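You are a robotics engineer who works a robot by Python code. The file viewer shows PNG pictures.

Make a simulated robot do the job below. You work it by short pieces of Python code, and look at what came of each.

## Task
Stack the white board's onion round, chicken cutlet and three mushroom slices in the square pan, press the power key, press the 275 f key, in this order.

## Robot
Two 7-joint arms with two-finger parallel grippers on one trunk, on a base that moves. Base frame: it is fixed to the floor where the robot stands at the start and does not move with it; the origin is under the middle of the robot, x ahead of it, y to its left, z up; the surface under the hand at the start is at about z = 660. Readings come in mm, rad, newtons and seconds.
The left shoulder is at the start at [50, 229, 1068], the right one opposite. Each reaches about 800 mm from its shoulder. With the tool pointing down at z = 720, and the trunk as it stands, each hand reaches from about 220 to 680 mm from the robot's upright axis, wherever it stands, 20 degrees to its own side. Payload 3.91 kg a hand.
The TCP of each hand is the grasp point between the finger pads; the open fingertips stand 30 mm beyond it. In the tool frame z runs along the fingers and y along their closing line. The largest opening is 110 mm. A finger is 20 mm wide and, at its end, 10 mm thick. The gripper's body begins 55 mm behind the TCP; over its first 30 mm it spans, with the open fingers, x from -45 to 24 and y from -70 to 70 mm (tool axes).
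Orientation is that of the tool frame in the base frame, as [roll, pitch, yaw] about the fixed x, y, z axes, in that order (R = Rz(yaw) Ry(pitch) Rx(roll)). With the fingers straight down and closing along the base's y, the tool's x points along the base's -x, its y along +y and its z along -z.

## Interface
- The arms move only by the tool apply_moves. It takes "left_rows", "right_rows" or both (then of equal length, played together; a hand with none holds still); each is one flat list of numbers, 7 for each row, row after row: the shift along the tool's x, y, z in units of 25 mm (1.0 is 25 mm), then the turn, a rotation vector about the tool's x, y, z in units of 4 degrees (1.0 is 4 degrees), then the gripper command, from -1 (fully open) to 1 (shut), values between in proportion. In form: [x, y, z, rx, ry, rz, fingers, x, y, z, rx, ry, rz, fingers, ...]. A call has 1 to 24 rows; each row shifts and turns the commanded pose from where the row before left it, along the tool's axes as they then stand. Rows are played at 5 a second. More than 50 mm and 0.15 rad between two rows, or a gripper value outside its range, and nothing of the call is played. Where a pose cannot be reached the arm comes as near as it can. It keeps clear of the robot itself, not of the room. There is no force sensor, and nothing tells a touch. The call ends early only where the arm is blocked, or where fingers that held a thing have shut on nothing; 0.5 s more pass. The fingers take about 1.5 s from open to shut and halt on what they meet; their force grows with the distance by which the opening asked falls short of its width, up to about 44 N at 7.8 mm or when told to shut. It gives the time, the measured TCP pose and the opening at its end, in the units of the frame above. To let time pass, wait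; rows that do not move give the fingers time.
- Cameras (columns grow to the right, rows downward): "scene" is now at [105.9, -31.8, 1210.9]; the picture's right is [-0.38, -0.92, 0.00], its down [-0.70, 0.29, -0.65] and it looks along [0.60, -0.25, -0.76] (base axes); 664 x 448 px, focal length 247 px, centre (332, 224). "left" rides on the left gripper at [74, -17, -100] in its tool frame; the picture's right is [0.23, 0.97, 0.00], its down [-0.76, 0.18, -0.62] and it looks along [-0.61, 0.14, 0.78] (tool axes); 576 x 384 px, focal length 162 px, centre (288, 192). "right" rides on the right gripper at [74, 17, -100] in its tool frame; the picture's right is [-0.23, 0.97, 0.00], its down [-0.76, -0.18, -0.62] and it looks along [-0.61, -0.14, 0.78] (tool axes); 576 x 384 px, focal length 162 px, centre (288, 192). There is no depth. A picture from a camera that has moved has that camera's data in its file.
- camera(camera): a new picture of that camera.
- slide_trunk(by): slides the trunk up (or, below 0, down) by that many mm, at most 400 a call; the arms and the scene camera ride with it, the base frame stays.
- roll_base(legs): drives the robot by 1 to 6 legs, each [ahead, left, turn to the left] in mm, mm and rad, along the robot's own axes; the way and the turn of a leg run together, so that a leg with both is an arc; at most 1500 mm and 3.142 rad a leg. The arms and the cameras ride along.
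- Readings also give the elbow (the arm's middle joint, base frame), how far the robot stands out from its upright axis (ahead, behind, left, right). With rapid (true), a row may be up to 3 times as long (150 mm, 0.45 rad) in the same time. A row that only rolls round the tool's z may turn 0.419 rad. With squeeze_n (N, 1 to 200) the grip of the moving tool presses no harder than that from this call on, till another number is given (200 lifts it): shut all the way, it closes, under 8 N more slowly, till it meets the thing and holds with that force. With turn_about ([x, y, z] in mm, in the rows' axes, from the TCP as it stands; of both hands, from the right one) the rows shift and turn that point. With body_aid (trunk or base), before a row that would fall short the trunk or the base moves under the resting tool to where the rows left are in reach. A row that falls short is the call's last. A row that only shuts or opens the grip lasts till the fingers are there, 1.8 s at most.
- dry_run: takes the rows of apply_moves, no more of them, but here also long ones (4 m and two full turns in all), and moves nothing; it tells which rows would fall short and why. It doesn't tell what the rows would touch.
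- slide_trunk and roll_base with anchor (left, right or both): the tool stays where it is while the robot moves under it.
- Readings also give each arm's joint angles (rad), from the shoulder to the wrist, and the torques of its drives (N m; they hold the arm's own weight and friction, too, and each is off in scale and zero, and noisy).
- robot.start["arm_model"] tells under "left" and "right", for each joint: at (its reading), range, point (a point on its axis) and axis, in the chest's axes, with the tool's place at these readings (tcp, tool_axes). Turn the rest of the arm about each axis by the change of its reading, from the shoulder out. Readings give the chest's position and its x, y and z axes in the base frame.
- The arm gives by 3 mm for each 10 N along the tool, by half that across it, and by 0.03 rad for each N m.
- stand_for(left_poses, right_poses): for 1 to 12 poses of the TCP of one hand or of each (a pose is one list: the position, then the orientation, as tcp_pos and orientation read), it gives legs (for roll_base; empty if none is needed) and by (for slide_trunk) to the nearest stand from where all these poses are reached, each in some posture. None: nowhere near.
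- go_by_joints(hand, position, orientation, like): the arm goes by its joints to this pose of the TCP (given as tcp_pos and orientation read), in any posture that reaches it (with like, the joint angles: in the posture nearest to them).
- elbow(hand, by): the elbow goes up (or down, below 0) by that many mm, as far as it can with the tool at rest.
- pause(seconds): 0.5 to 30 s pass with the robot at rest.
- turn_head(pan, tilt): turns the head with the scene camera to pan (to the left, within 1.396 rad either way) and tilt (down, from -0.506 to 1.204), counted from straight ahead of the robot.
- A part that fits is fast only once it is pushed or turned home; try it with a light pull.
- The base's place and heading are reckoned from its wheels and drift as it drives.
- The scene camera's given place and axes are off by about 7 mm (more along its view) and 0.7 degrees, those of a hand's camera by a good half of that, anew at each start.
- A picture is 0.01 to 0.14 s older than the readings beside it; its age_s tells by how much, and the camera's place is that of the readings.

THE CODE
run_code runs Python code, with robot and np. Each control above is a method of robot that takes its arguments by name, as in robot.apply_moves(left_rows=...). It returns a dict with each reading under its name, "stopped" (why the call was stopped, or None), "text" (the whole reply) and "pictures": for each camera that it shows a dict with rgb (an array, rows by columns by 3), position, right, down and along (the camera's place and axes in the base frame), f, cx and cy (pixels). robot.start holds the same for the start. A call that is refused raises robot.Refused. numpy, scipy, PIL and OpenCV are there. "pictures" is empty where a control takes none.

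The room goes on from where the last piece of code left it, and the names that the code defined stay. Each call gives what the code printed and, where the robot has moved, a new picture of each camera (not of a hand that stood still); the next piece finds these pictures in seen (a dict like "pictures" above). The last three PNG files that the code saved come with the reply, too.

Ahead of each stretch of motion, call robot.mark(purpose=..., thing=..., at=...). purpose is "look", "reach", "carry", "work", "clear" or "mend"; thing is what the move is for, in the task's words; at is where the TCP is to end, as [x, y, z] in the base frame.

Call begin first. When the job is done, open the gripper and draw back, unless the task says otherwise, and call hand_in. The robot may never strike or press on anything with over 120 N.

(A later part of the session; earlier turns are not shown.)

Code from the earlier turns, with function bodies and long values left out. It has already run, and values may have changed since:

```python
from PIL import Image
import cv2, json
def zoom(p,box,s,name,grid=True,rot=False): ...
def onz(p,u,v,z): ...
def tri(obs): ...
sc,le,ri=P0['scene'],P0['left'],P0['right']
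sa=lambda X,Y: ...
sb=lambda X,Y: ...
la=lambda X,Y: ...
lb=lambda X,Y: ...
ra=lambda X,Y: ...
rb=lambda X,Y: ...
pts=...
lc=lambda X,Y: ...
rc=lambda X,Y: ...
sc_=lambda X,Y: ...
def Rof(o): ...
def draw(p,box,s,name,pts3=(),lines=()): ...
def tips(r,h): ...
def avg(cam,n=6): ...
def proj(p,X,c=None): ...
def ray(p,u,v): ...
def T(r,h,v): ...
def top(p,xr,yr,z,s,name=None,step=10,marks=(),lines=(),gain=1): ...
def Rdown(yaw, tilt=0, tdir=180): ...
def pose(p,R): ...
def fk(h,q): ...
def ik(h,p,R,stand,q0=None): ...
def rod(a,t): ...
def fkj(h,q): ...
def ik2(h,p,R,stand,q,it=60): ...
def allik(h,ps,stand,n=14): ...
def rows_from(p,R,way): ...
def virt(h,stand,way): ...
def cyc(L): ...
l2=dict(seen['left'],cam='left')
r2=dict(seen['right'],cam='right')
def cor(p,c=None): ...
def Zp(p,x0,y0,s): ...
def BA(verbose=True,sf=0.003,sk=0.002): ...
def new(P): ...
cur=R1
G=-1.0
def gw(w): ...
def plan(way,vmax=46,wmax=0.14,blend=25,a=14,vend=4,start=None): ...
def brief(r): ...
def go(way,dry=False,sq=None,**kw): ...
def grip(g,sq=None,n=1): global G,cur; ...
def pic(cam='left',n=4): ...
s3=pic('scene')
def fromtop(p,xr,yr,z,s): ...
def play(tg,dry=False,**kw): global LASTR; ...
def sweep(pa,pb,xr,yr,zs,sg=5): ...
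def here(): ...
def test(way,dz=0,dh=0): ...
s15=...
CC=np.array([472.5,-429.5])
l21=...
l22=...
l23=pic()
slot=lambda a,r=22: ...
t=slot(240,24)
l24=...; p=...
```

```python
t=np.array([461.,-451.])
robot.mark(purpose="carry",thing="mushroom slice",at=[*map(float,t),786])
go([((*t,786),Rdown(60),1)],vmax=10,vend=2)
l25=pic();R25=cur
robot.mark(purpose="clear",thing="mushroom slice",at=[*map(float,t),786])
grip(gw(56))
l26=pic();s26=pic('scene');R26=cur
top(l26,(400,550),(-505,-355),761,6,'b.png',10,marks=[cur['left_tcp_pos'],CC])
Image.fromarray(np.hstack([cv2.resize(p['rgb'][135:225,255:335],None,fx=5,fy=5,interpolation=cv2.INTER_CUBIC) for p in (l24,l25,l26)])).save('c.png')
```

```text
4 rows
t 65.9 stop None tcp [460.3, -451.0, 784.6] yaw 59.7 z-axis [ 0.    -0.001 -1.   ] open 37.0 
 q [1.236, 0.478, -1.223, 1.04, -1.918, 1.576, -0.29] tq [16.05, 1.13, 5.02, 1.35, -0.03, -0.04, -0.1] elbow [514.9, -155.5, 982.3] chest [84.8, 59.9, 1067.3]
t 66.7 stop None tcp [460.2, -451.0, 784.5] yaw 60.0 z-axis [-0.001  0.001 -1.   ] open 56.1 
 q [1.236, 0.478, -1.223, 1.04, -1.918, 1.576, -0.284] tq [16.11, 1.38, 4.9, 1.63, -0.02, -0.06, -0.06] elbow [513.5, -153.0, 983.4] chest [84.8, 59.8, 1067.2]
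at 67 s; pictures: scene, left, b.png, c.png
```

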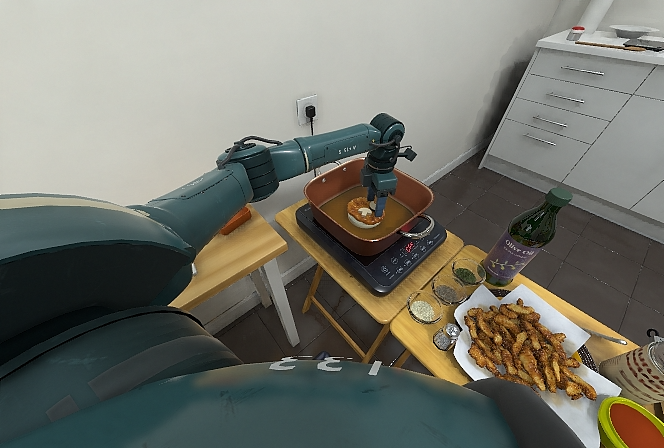

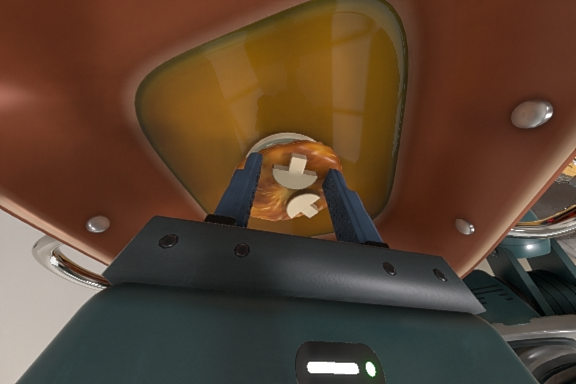

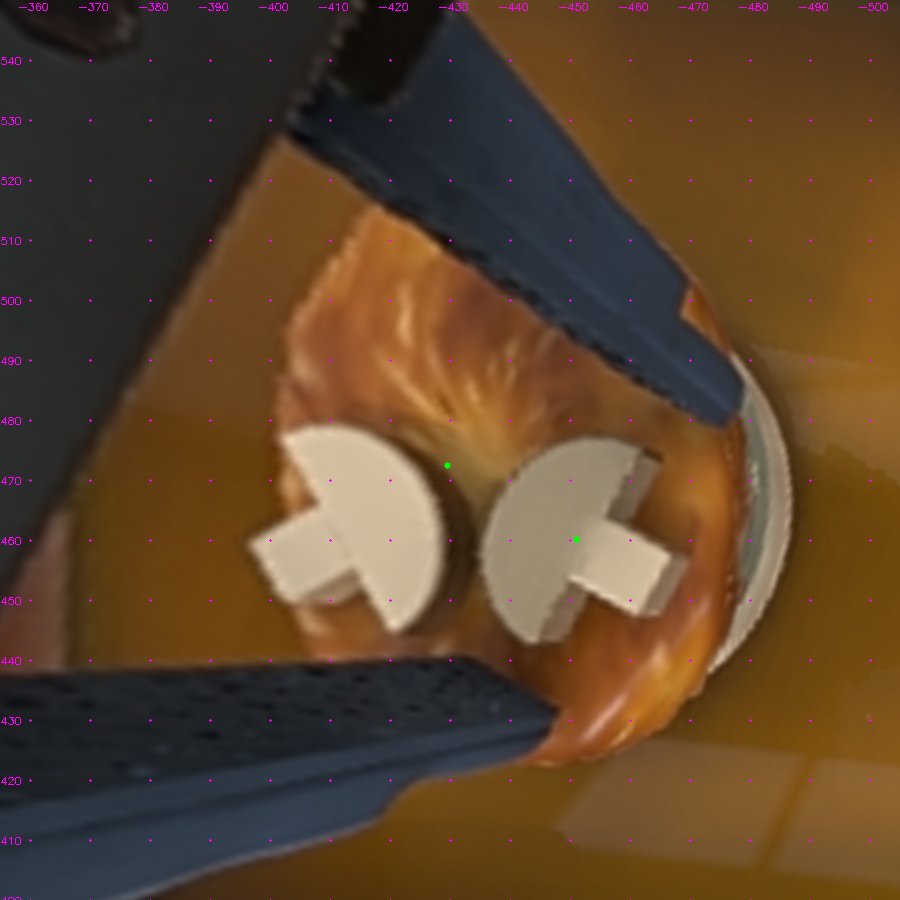

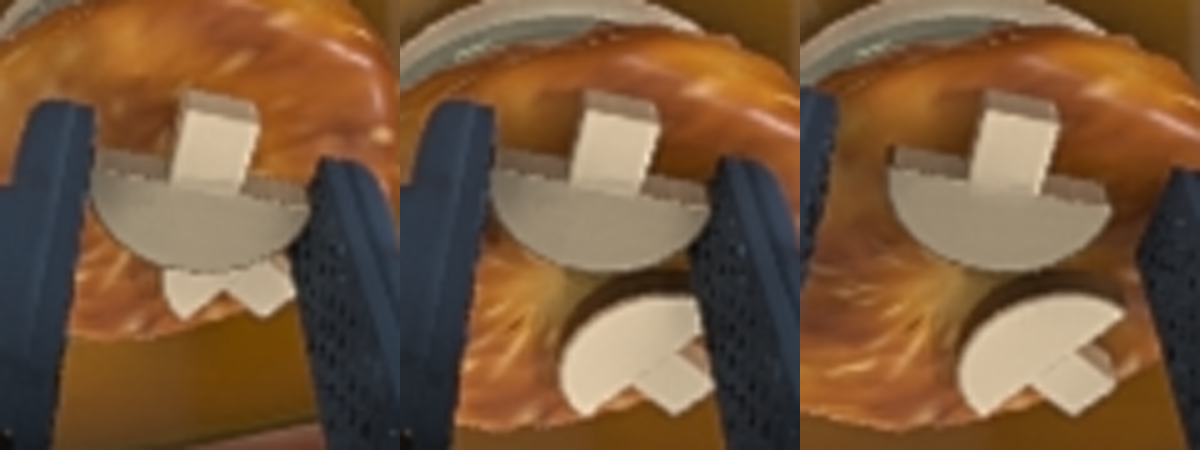

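```python
p=here()[0]
robot.mark(purpose="reach",thing="mushroom slice",at=[793,11,798.5])
if go([((p[0],p[1],890),Rdown(60),G),((620,-220,890),Rdown(25),gw(60)),((793,11,868),Rdown(-13),gw(60)),((793,11,828),Rdown(-13),gw(60))],blend=24):
    l27=pic();R27=cur
    top(l27,(740,850),(-45,65),774.5,8,'b.png',10,marks=[cur['left_tcp_pos']])
```

```text
19 rows
t 71.6 stop None tcp [793.2, 10.8, 829.5] yaw -12.8 z-axis [ 0.001 -0.005 -1.   ] open 59.1 
 q [1.072, 1.885, -1.431, 1.464, -1.375, 1.253, -2.506] tq [1.62, 7.26, 6.3, -1.86, -0.05, 0.13, -0.1] elbow [591.0, 219.4, 1109.5] chest [84.4, 60.0, 1068.1]
at 72 s; pictures: scene, left, b.png
```

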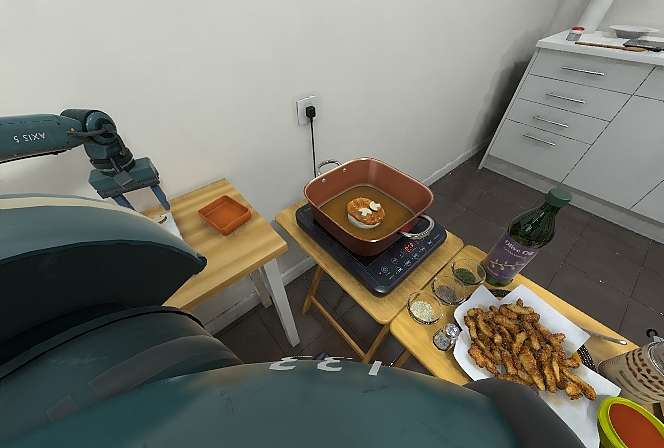

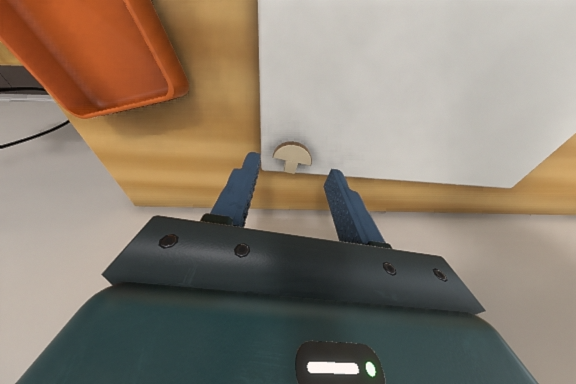

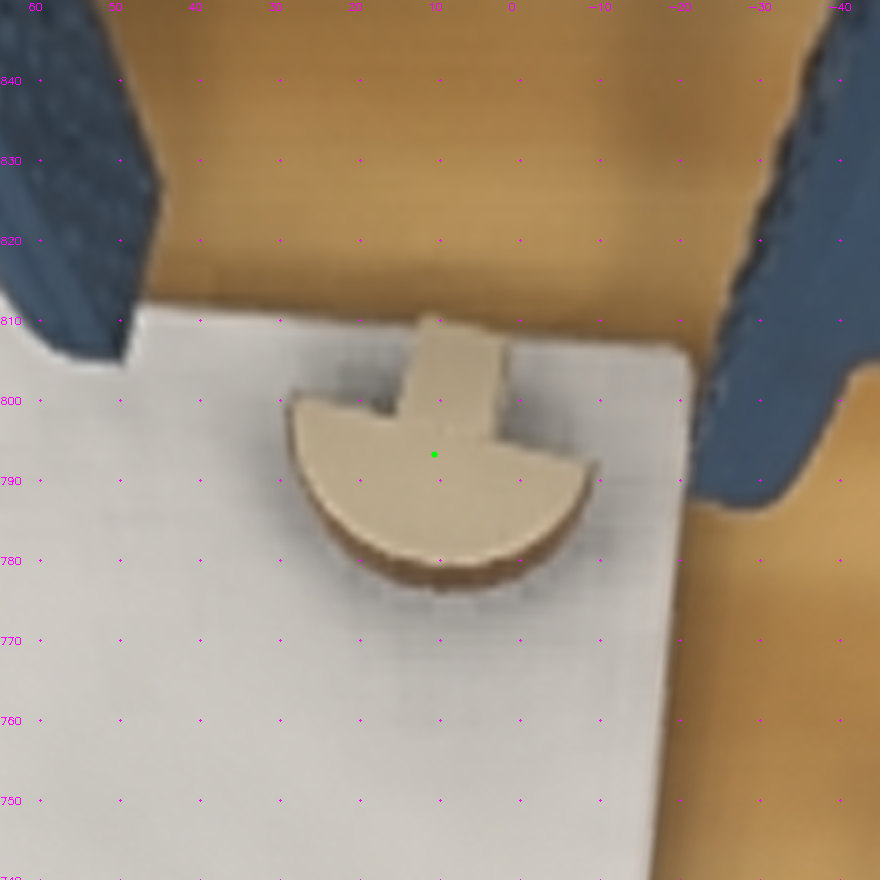

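```python
robot.mark(purpose="reach",thing="mushroom slice",at=[794.3,10.8,798.5])
if go([((794.3,10.8,812),Rdown(-13),gw(56)),((794.3,10.8,798.5),Rdown(-13),gw(55))],vmax=11,blend=5,vend=3):
    l28=pic();R28=cur
    top(l28,(740,850),(-45,65),774.5,8,'b.png',10,marks=[cur['left_tcp_pos']])
```

```text
4 rows
t 73.0 stop None tcp [794.4, 11.3, 799.7] yaw -12.8 z-axis [ 0.003 -0.001 -1.   ] open 56.0 
 q [1.047, 1.847, -1.494, 1.433, -1.361, 1.168, -2.515] tq [0.8, 5.34, 4.65, -0.24, -0.11, -0.06, -0.26] elbow [596.5, 206.1, 1101.3] chest [83.8, 58.8, 1067.5]
at 73 s; pictures: scene, left, b.png
```

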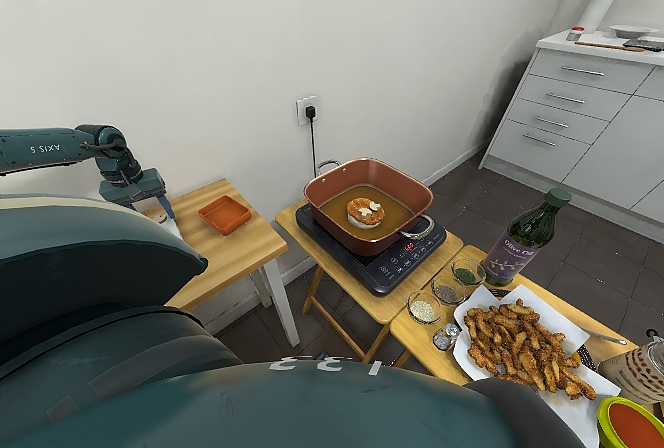

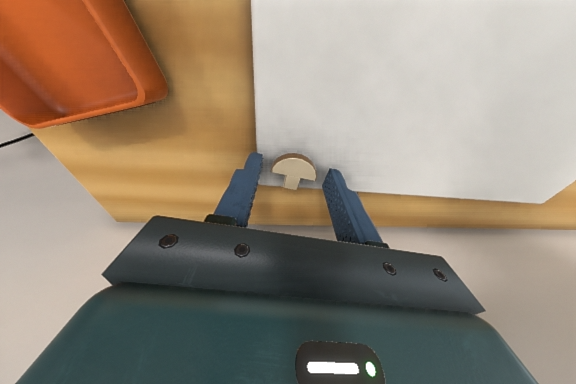

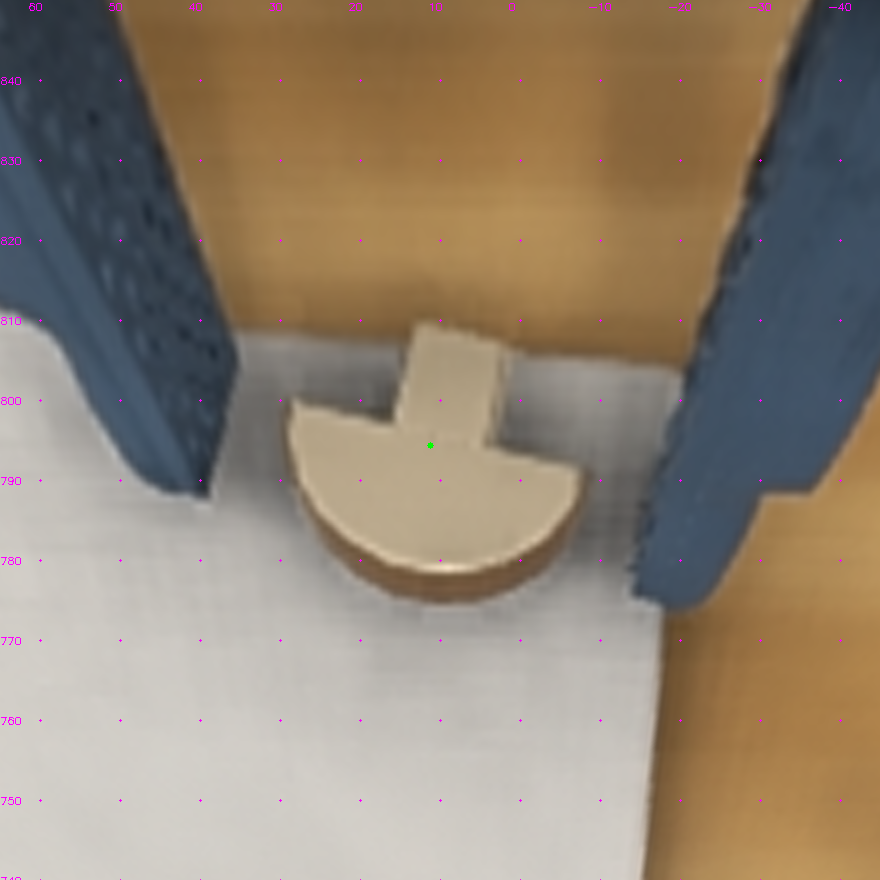

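```python
grip(1,sq=8);Rg5=cur;l29=pic()
t=np.array([495.5,-431.5])
if 34<cur['left_opening']<41:
    p=here()[0]
    robot.mark(purpose="carry",thing="mushroom slice",at=[*map(float,t),786.5])
    if go([((p[0],p[1],870),Rdown(-13),1),((630,-230,892),Rdown(-6),1),((*t,892),Rdown(0),1),((*t,815),Rdown(0),1)],blend=22):
        l30=pic();s30=pic('scene');R30=cur
        top(l30,(400,550),(-505,-355),761,6,'b.png',10,marks=[cur['left_tcp_pos'],CC])
        Image.fromarray(np.hstack([cv2.resize(p['rgb'][135:205,255:335],None,fx=5,fy=5,interpolation=cv2.INTER_CUBIC) for p in (l28,l29,l30)])).save('c.png')
```

```text
t 74.7 stop None tcp [794.1, 11.0, 799.7] yaw -12.8 z-axis [ 0.003 -0.001 -1.   ] open 37.1 
 q [1.045, 1.848, -1.494, 1.435, -1.361, 1.168, -2.513] tq [0.87, 5.54, 3.8, -0.84, 0.13, -0.16, -0.1] elbow [596.5, 206.1, 1101.3] chest [83.8, 58.8, 1067.4]
18 rows
t 78.9 stop None tcp [495.6, -429.6, 812.5] yaw -0.2 z-axis [-0.003  0.002 -1.   ] open 37.1 
 q [1.258, 0.593, -1.203, 1.127, -1.881, 1.627, -1.367] tq [15.05, 2.13, 5.62, 1.64, 0.02, -0.01, -0.05] elbow [537.3, -131.9, 993.2] chest [84.4, 58.0, 1068.1]
at 79 s; pictures: scene, left, b.png, c.png
```

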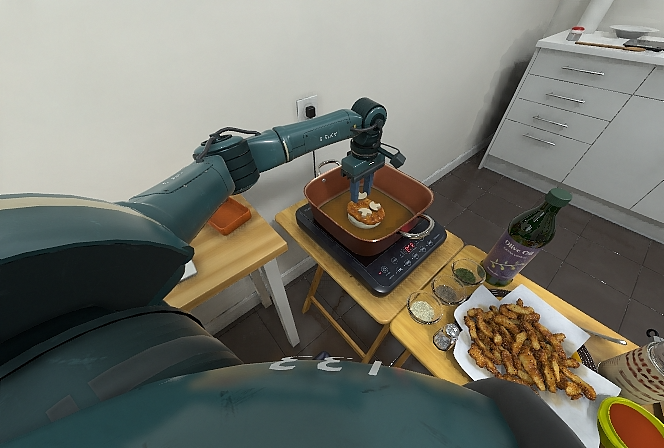

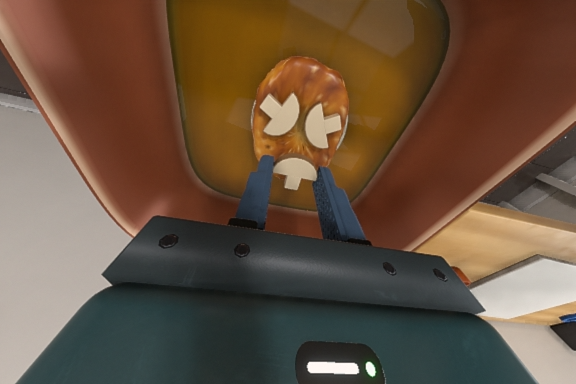

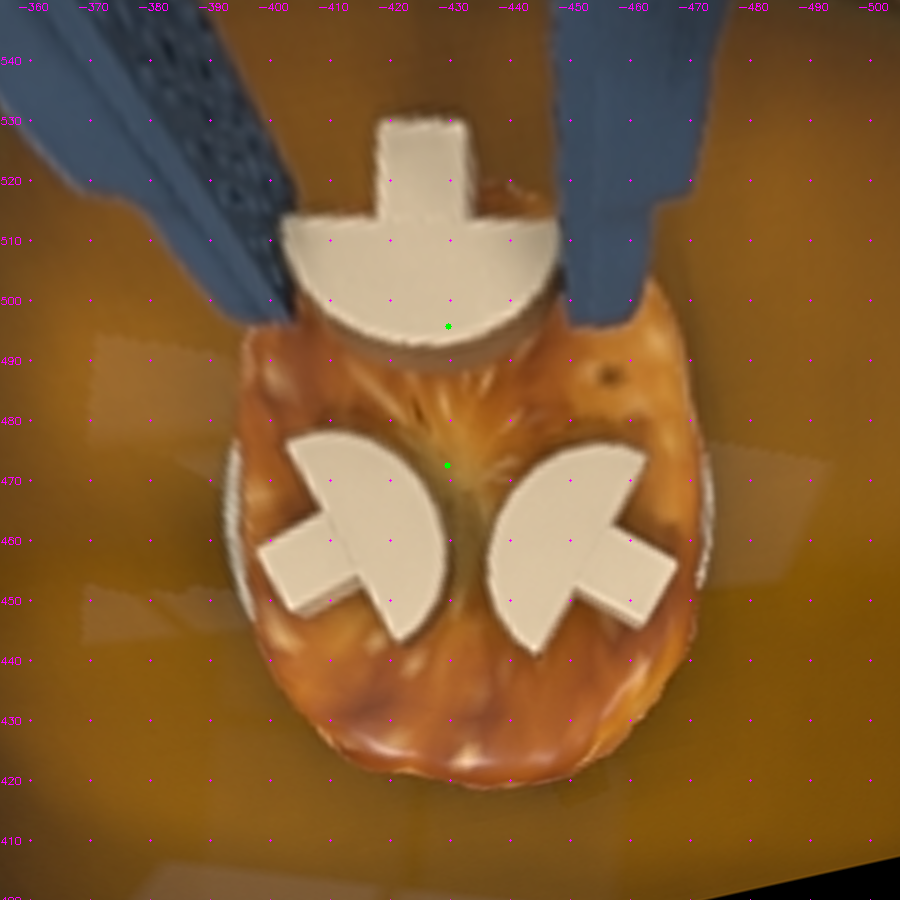

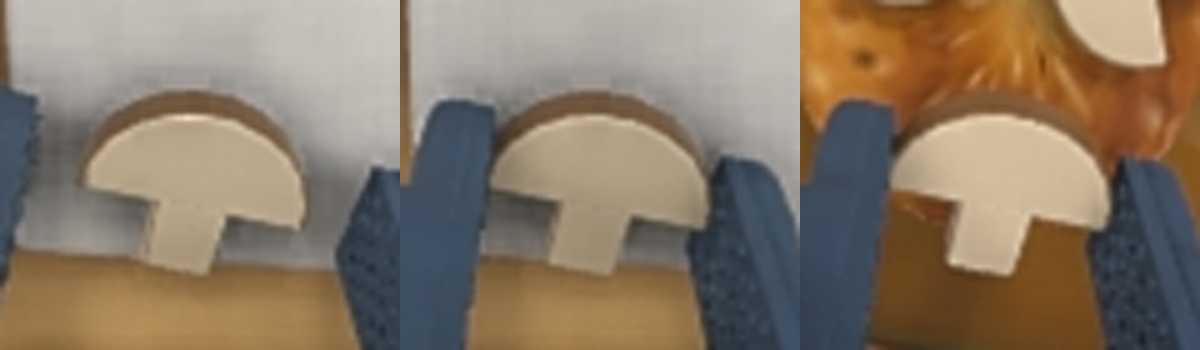

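```python
t=np.array([495.,-431.3])
robot.mark(purpose="carry",thing="mushroom slice",at=[*map(float,t),786.5])
go([((*t,786.5),Rdown(0),1)],vmax=10,vend=2)
l31=pic();R31=cur
robot.mark(purpose="clear",thing="mushroom slice",at=[*map(float,t),786.5])
grip(gw(56))
l32=pic();s32=pic('scene');R32=cur
top(l32,(400,550),(-505,-355),761,6,'b.png',10,marks=[cur['left_tcp_pos'],CC])
Image.fromarray(np.vstack([top(p,(255,355),(-575,-275),713,4,None,20,gain=1.5) for p in (s3,s15,s32,l2)])).save('c.png')
zoom(s32,(380,180,580,380),5,'a.png')
```

```text
4 rows
t 80.0 stop None tcp [494.2, -431.0, 786.6] yaw -0.2 z-axis [-0.005  0.002 -1.   ] open 37.1 
 q [1.223, 0.576, -1.216, 1.094, -1.895, 1.576, -1.379] tq [15.69, 1.78, 5.2, 2.05, -0.04, -0.07, -0.17] elbow [533.4, -136.3, 982.2] chest [84.5, 58.0, 1068.1]
t 81.0 stop None tcp [494.1, -430.9, 786.6] yaw -0.2 z-axis [-0.005  0.002 -1.   ] open 56.1 
 q [1.222, 0.576, -1.216, 1.094, -1.895, 1.576, -1.379] tq [15.91, 1.82, 5.55, 1.39, 0.05, 0.04, -0.02] elbow [533.4, -136.3, 982.2] chest [84.4, 58.0, 1068.1]
at 81 s; pictures: scene, left, b.png, c.png, a.png
```

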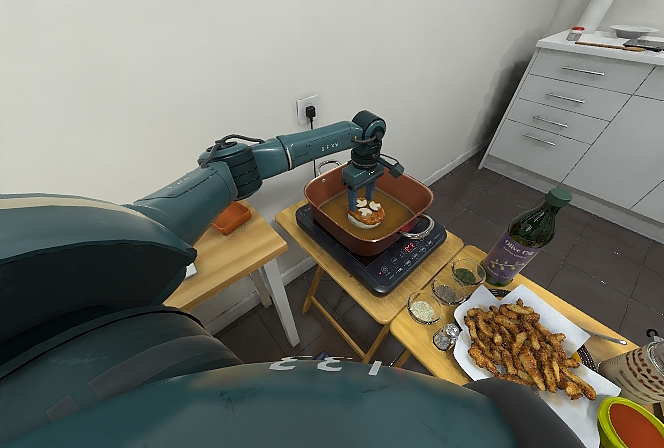

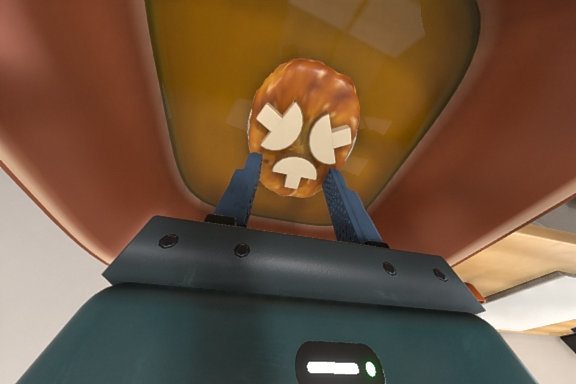

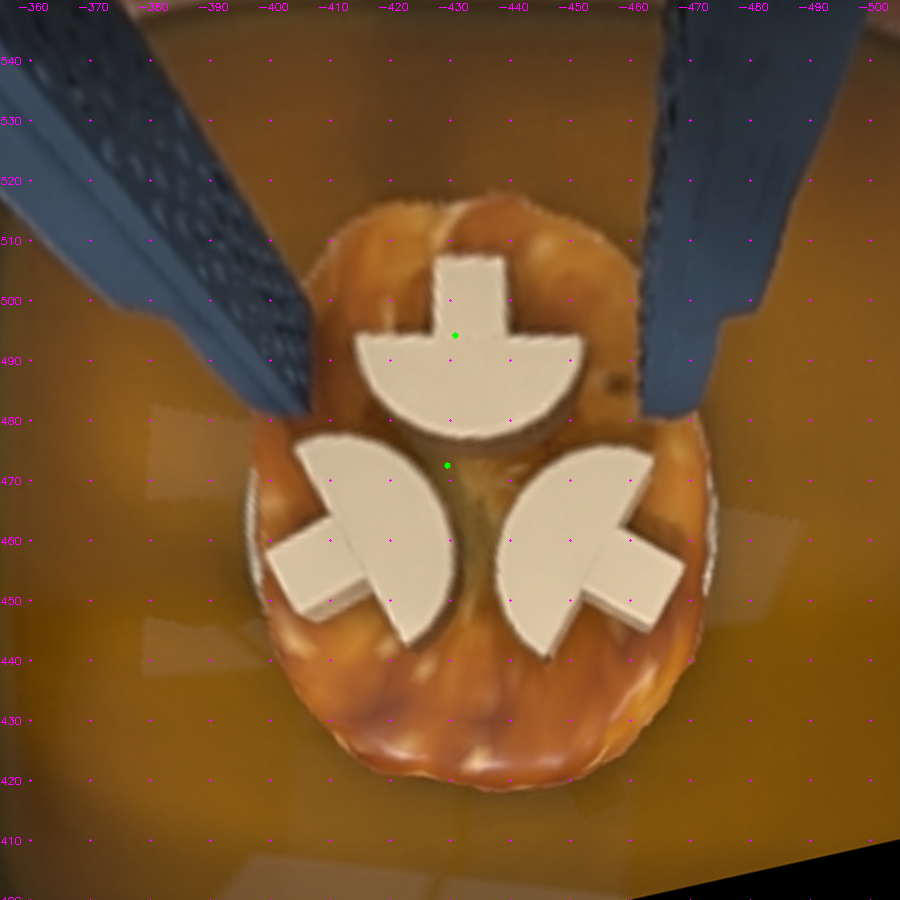

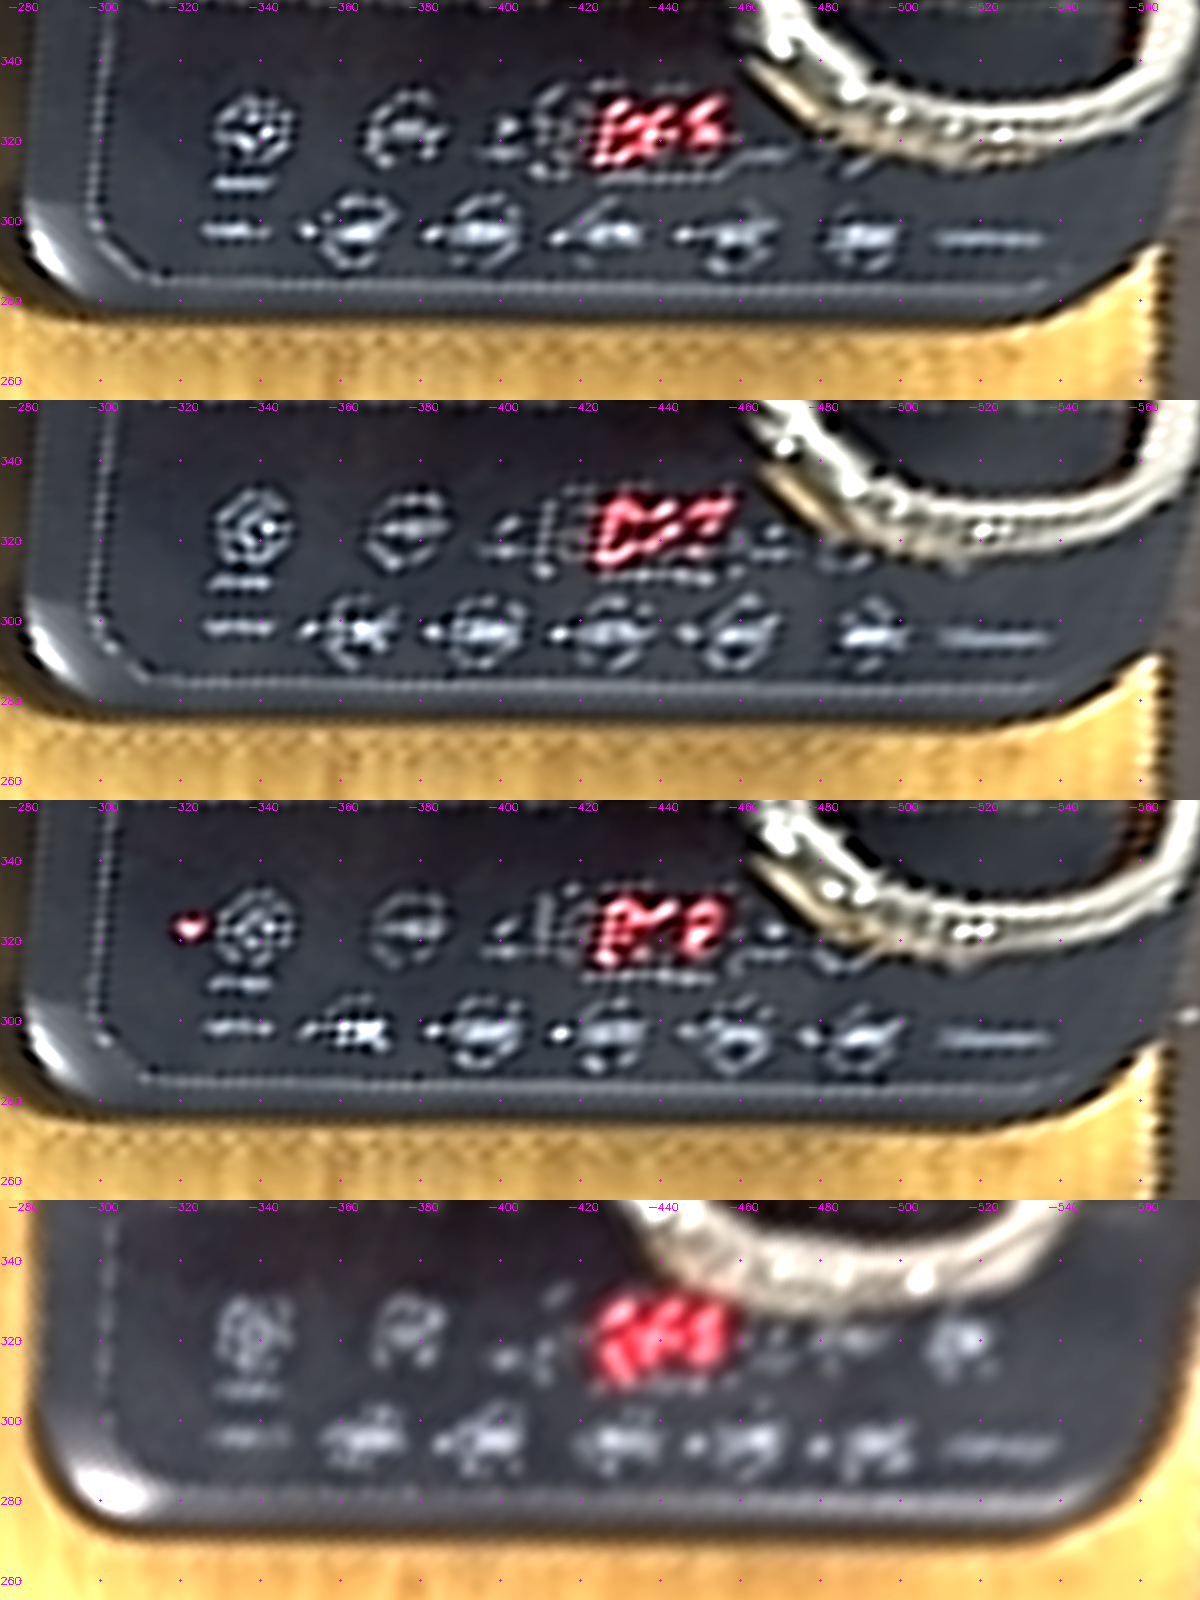

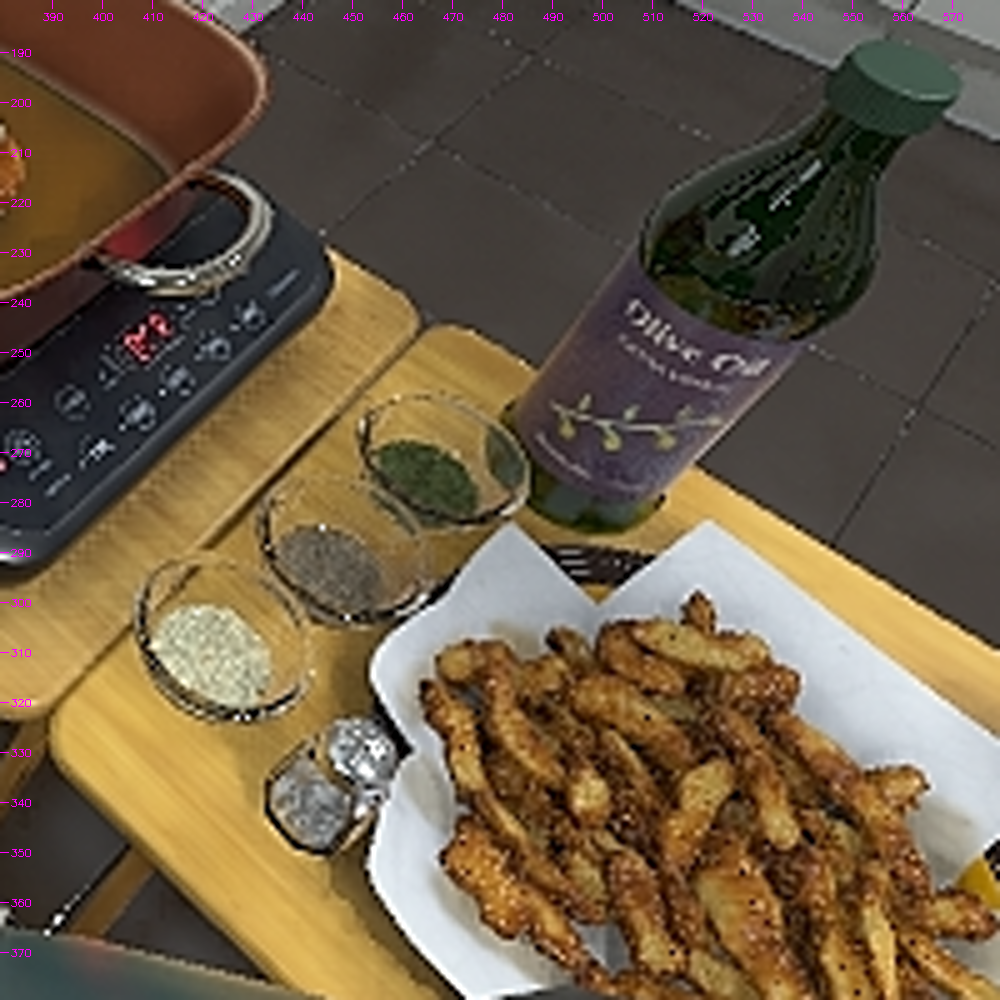

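```python
A=Zp(s32,380,180,5)
bb=onz(*A(590,465),660);print('bottle base',bb,[onz(*A(903,72),z).round() for z in(900,930,960)],[onz(l2,224,217,z).round() for z in(900,930,960)])
print('shaker',tri([A(360,750),(l2,272,111),(r2,420,85)]))
Image.fromarray(np.vstack([np.hstack([top(p,(265,350),(-500,-360),z,2.2,None,20) for p in (sc,s32,ri,l2,r2)]) for z in(795,805,815,825)])).save('a.png')
```

```text
bottle base [ 133.31341013 -582.10531503  660.        ] [array([ 139., -620.,  900.]), array([ 141., -564.,  930.]), array([ 143., -508.,  960.])] [array([ 134., -518.,  900.]), array([ 133., -481.,  930.]), array([ 133., -445.,  960.])]
shaker (array([ 140. , -316.9,  725.3]), [array([-0.6,  1.2]), array([-0.8,  1. ]), array([ 0.9, -0.2])])
at 81 s; pictures: a.png
```

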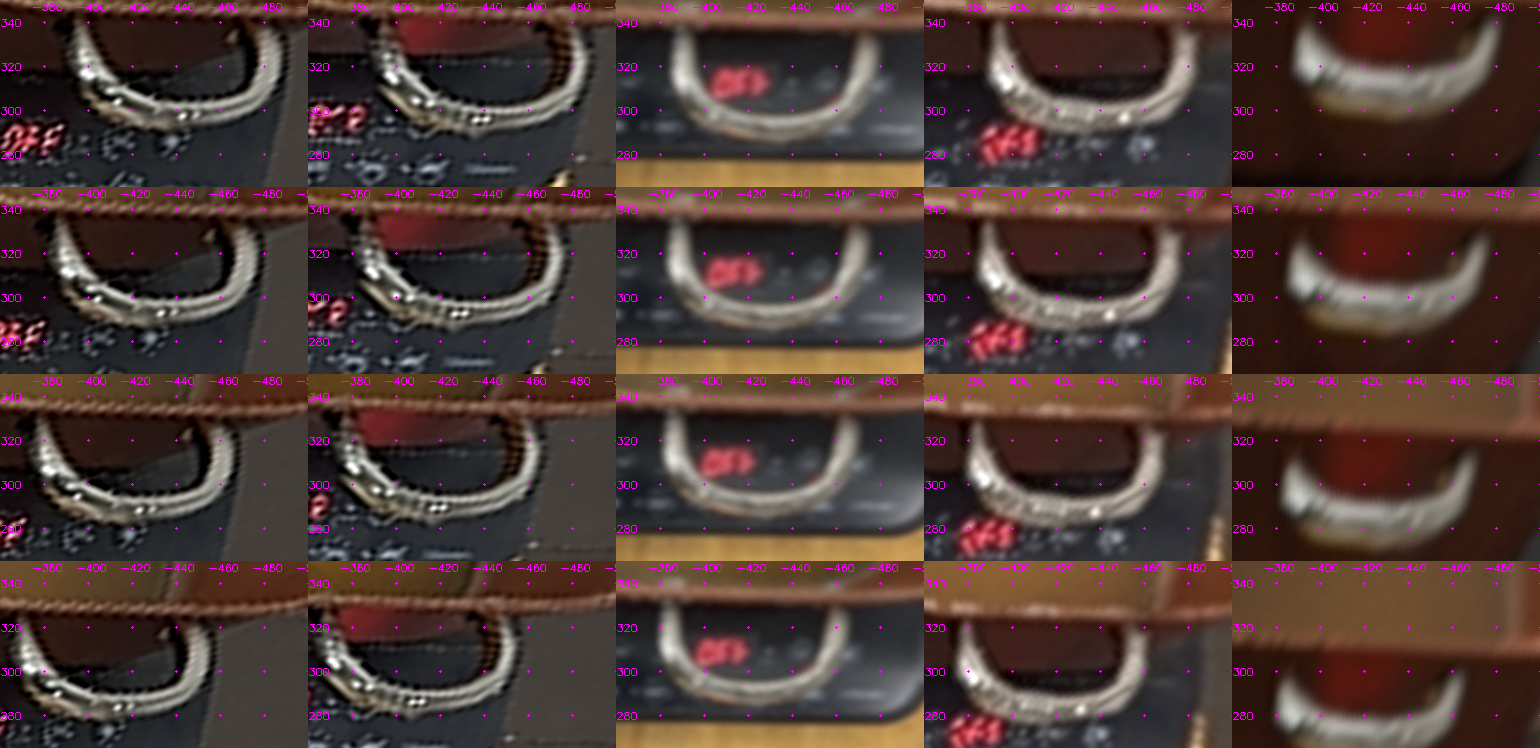

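```python
from scipy.spatial import cKDTree
a=np.linspace(0,2*np.pi,300);O=[]
for z in np.linspace(716,811,25):
    w=121+(z-716)/95*19;r_=w/(np.abs(np.cos(a))**5+np.abs(np.sin(a))**5)**.2
    O.append(np.c_[474+r_*np.cos(a-.02),-431.5+r_*np.sin(a-.02),a*0+z,a*0])
H=np.array([(340,-389),(310,-390),(298,-402),(293,-428),(297,-455),(309,-467),(338,-472)],float);u=np.linspace(0,6,60)
O.append(np.c_[np.interp(u,range(7),H[:,0]),np.interp(u,range(7),H[:,1]),u*0+806,u*0+7])
O.append(np.array([[138,-580,z,42] for z in range(700,900,10)]+[[140,-317,712,22]]+[[x,y,700,10] for x in range(0,230,15) for y in range(-560,-280,15)]))
O=np.vstack(O)
BOX=[((-10,-10,5),(10,10,30)),((-11,-18,-55),(11,18,5)),((-45,-70,-85),(24,70,-55)),((-45,-70,-112),(30,70,-85)),((-45,-45,-230),(45,45,-112)),((58,-40,-132),(100,4,-86))]
def clear(p,R):
    L=(O[:,:3]-p)@R
    return min((np.linalg.norm(np.maximum(0,np.maximum(np.array(lo)-L,L-np.array(hi))),axis=1)-O[:,3]).min() for lo,hi in BOX)
def lowpt(R,k=8.):
    d=-R[2,:2];d=d/np.abs(d).max()
    return np.array([*(k*np.clip(d*2.5,-1,1)),30])
def keypose(k,R,h=0): return np.array([k[0],k[1],714+h])-R@lowpt(R)
KP=(322.5,-338.5);KF=[(297.3,-365),(297,-396.5),(296.5,-428),(296,-459),(295.5,-490)]
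sh=np.array([319,74,1068])
for yaw,tilt,td in[(15,25,150),(15,35,150),(0,25,135),(0,35,135),(0,45,135),(15,45,150),(30,45,165),(30,50,165),(0,45,180),(0,50,180),(0,50,160),(-15,45,165),(-45,40,180),(180,30,180),(180,40,160),(180,40,135)]:
    R=Rdown(yaw,tilt,td);print((yaw,tilt,td),lowpt(R).round(),[round(clear(keypose(k,R),R)) for k in [KP]+KF],'cam',(keypose(KP,R)+R@[69,-23,-90]).round(),'wrist',[round(np.linalg.norm(keypose(k,R)-R[:,2]*190-sh)) for k in (KP,KF[2],KF[3])])
```

```text
(15, 25, 150) [ 8.  8. 30.] [0, 3, -4, -7, -7, -7] cam [ 229. -360.  814.] wrist [406, 493, 523]
(15, 35, 150) [ 8.  8. 30.] [12, 14, 5, -4, -7, -7] cam [ 215. -352.  800.] wrist [404, 490, 518]
(0, 25, 135) [ 8.  8. 30.] [0, 6, -3, -7, -7, -7] cam [ 227. -335.  814.] wrist [388, 475, 504]
(0, 35, 135) [ 8.  8. 30.] [10, 18, 5, -7, -7, -7] cam [ 216. -324.  800.] wrist [378, 464, 492]
(0, 45, 135) [ 8.  8. 30.] [18, 23, 16, 1, -7, -7] cam [ 206. -314.  784.] wrist [376, 459, 486]
(15, 45, 150) [ 8.  8. 30.] [16, 25, 16, 5, 0, 3] cam [ 203. -345.  784.] wrist [408, 492, 520]
(30, 45, 165) [ 8.  8. 30.] [12, 20, 15, 10, 8, -13] cam [ 209. -375.  784.] wrist [442, 528, 555]
(30, 50, 165) [ 8.  8. 30.] [16, 17, 17, 16, 14, -13] cam [ 204. -374.  775.] wrist [450, 534, 561]
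(0, 45, 180) [ 8.  0. 30.] [-5, 12, 13, 13, 14, 3] cam [ 195. -362.  756.] wrist [478, 565, 593]
(0, 50, 180) [ 8.  0. 30.] [-1, 8, 8, 8, 8, -2] cam [ 191. -362.  744.] wrist [488, 574, 601]
(0, 50, 160) [ 8.  7. 30.] [10, 12, 13, 13, 13, 13] cam [ 191. -343.  755.] wrist [441, 525, 552]
(-15, 45, 165) [ 8.  0. 30.] [9, 4, 19, 11, 4, -1] cam [ 193. -328.  756.] wrist [444, 529, 556]
(-45, 40, 180) [ 8. -8. 30.] [12, 15, 7, 5, 6, -10] cam [ 204. -306.  771.] wrist [468, 555, 583]
(180, 30, 180) [-8. -0. 30.] [-7, 4, 4, 5, 5, 4] cam [ 329. -316.  856.] wrist [453, 541, 570]
(180, 40, 160) [-8. -7. 30.] [8, 23, 19, 17, 17, 15] cam [ 312. -291.  849.] wrist [430, 516, 544]
(180, 40, 135) [-8. -8. 30.] [17, 25, 13, 6, 4, 6] cam [ 338. -262.  834.] wrist [376, 460, 488]
at 81 s; pictures: none, as the robot has not moved
```

```python
RK=Rdown(3,42,138);pk=keypose(KP,RK);print(pk,clear(pk,RK))
p=here()[0]
way=[((p[0],p[1],895),Rdown(0),G),((265,-320,880),Rdown(2,34,138),1),(pk+[-22,10,60],RK,1),(pk+[-8,0,20],RK,1)]
tg=plan(way,blend=22,vmax=38)
cl=[round(clear(a,b)) for a,b,g in tg];print(cl)
robot.mark(purpose="reach",thing="power key",at=[float(v) for v in pk])
if min(cl)>15 and play(tg,squeeze_n=30):
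    l33=pic(n=8);s33=pic('scene');R33=cur
    top(l33,(270,350),(-520,-300),713.5,6,'b.png',20,gain=1.3)
    draw(s33,(330,200,460,320),8,'a.png',lines=tips(R33,'left'))
```

```text
[ 313.8303281  -330.69379236  743.86469339] 16.99835053435801
[80, 95, 111, 132, 108, 79, 57, 43, 44, 55, 43, 29, 25, 22, 21]
15 rows
t 84.4 stop None tcp [306.3, -331.6, 763.6] yaw -5.6 z-axis [ 0.498 -0.445 -0.744] open 0.0 
 q [1.48, 0.333, -2.037, 1.958, -2.391, 1.663, 0.009] tq [12.45, 0.78, 5.43, 1.2, -0.46, 0.41, -0.12] elbow [478.0, -189.3, 1034.1] chest [85.6, 60.0, 1067.9]
at 84 s; pictures: scene, left, b.png, a.png
```

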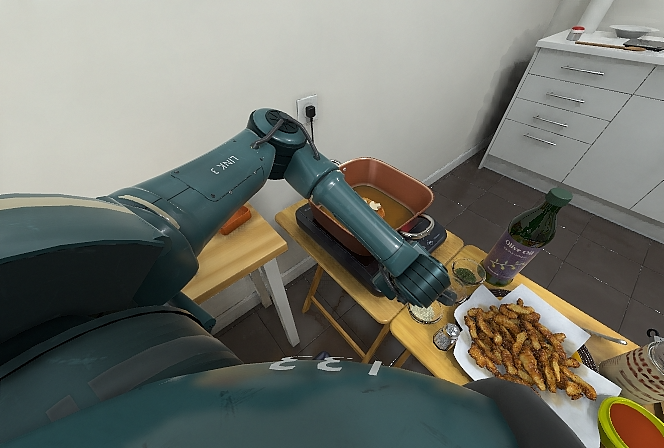

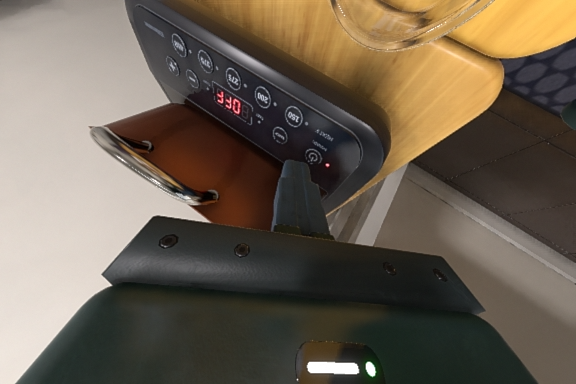

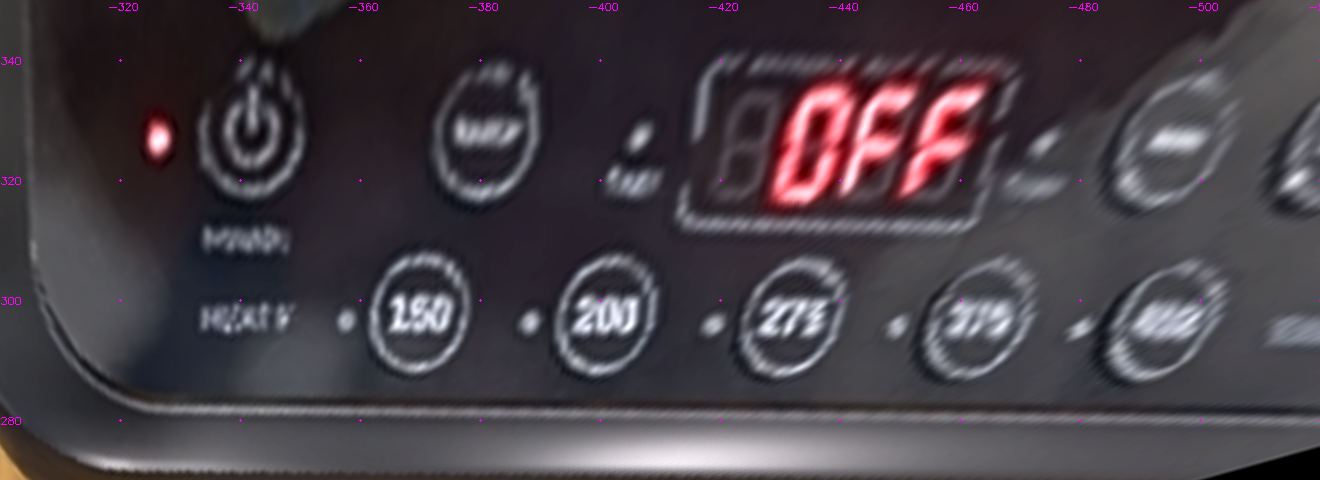

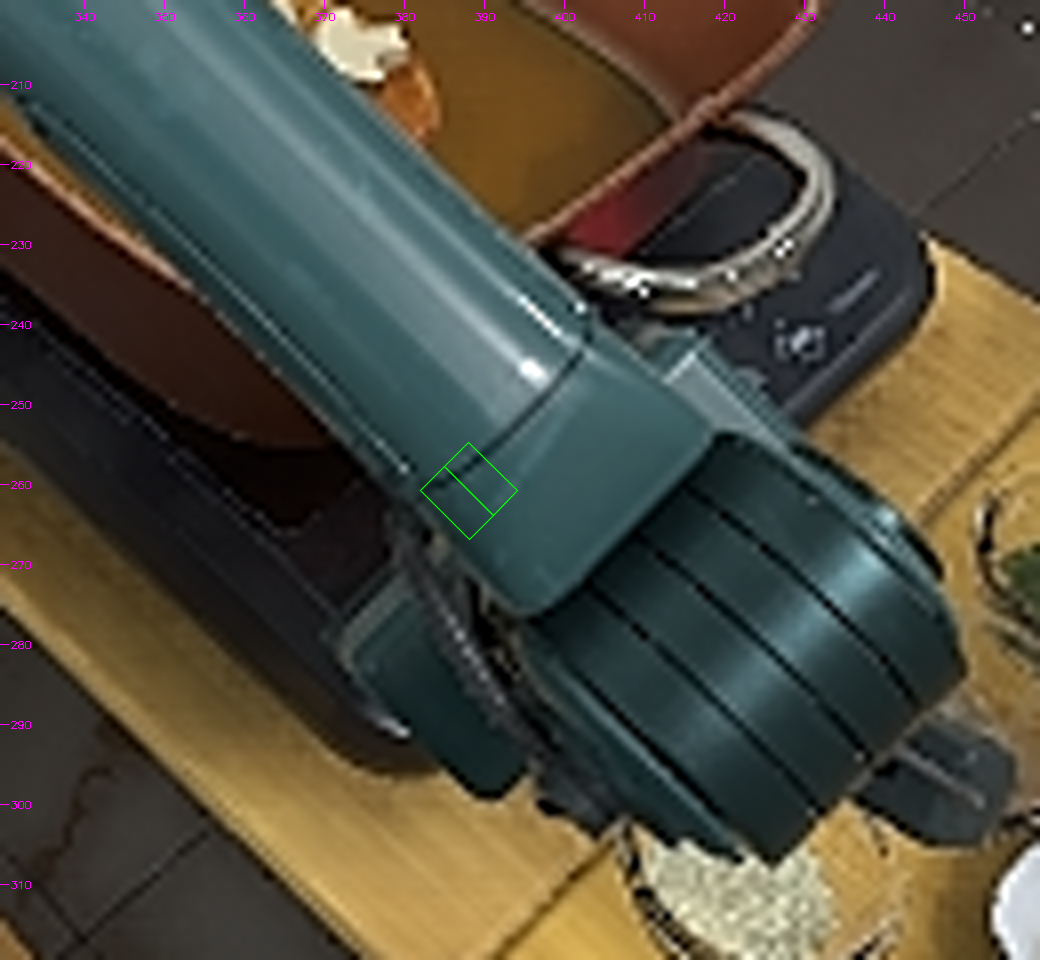

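```python
A=fromtop(l33,(270,350),(-520,-300),713.5,6)
Bs=[fromtop(p,(255,355),(-575,-275),713,4) for p in (s3,s15,s32,l2)]
pts['pow']+=[A(251,133)];pts['led']+=[A(158,138),Bs[2](190,127)];pts['k2']+=[A(487,131)]
pts['k150']=[A(420,315),Bs[0](360,231),Bs[1](361,230),Bs[3](366,238)]
pts['k200']=[A(606,316),Bs[0](485,232),Bs[1](486,232),Bs[2](485,231)]
pts['k275']=[A(792,318),Bs[0](611,234),Bs[1](612,233),Bs[2](612,232),Bs[3](620,241)]
pts['d275']=[A(714,324),Bs[0](558,237),Bs[1](559,235),Bs[2](561,234)]
pts['d200']=[A(530,322),Bs[0](431,235),Bs[1](433,232),Bs[2](435,230)]
X=BA(verbose=False)
for n in('pow','led','k2','k150','k200','k275','d275','d200','bNR','rivL'): print(n,X[n].round(1),[round(float(np.linalg.norm(proj(p,X[n])-[u,v])),1) for p,u,v in pts[n]])
draw(l33,(255,120,355,210),11,'a.png',lines=tips(R33,'left'),pts3=[X['pow']])
```

```text
scene [-1.4 -0.5 -1.3] [-0.07 -1.22 -0.6 ] [-0.0026 -0.0007]
left [-5.3 -4.6  8.6] [ 0.07 -0.33  0.23] [ 0.0005 -0.001 ]
right [-3.8  2.3  1.3] [-0.11 -0.07 -0.03] [-0.0019  0.0005]
cost 51.54794446818187 273 drift [-3.61832199 -3.31544405 -0.01788474]
pow [ 322.7 -339.9  716.2] [0.8, 0.3, 0.1, 0.1, 0.9, 0.5, 0.4]
led [ 323.1 -324.8  715.4] [0.8, 0.6, 0.4, 0.7, 0.2, 0.5]
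k2 [ 323.  -377.9  716. ] [0.4, 0.2, 0.5, 0.3, 0.4, 0.4, 0.6]
k150 [ 299.  -370.   710.8] [0.2, 0.2, 0.2, 0.6]
k200 [ 299.2 -402.   710.6] [0.3, 0.3, 0.2, 0.3]
k275 [ 298.4 -433.4  711.1] [0.3, 0.3, 0.2, 0.3, 0.4]
d275 [ 298.3 -421.1  710.1] [0.2, 0.4, 0.3, 0.2]
d200 [ 299.4 -389.8  709.2] [0.3, 0.5, 0.3, 0.2]
bNR [571.7  -3.2 767.6] [0.2, 0.6, 0.1, 0.5, 0.1, 0.3]
rivL [ 603.8 -392.   800.9] [0.2, 0.4, 0.4, 0.3]
at 84 s; pictures: a.png
```

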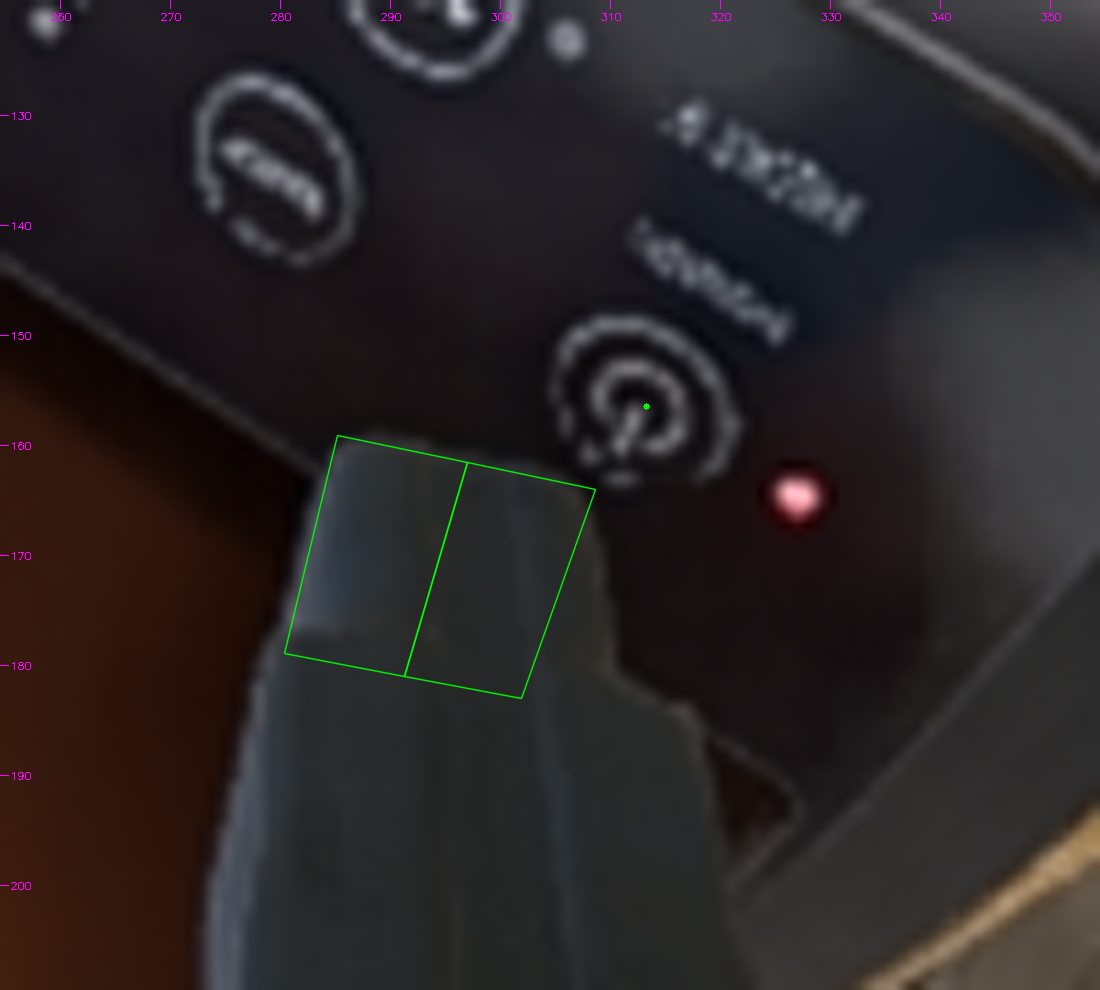

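```python
NP=np.array([-.21,0,.978]);TIP=np.array([9.3,9.3,29.8])
def kp(K,R,h): return K+NP*h-R@TIP
K=X['pow'].copy()
print(kp(K,RK,0),clear(kp(K,RK,-2.5),RK))
robot.mark(purpose="work",thing="power key",at=[float(v) for v in kp(K,RK,-2.5)])
play([(kp(K,RK,h),RK,1) for h in (11,4,0.3,-2.5)])
l34=pic(n=1);R34=cur
draw(l34,(160,30,360,210),6,'a.png',lines=tips(R34,'left'),pts3=[K])
print(T(cur,'left',TIP)-K)
```

```text
[ 315.15012905 -333.05428628  747.11790584] 14.639143739786316
4 rows
t 85.5 stop None tcp [314.8, -333.5, 745.7] yaw -5.4 z-axis [ 0.498 -0.446 -0.744] open 0.0 
 q [1.454, 0.342, -2.065, 1.93, -2.429, 1.628, 0.01] tq [12.16, -0.24, 4.56, 1.13, -0.36, 0.12, -0.14] elbow [481.6, -189.3, 1022.8] chest [85.5, 60.2, 1067.9]
[-0.32783145 -0.37520864 -1.42787048]
at 86 s; pictures: scene, left, a.png
```

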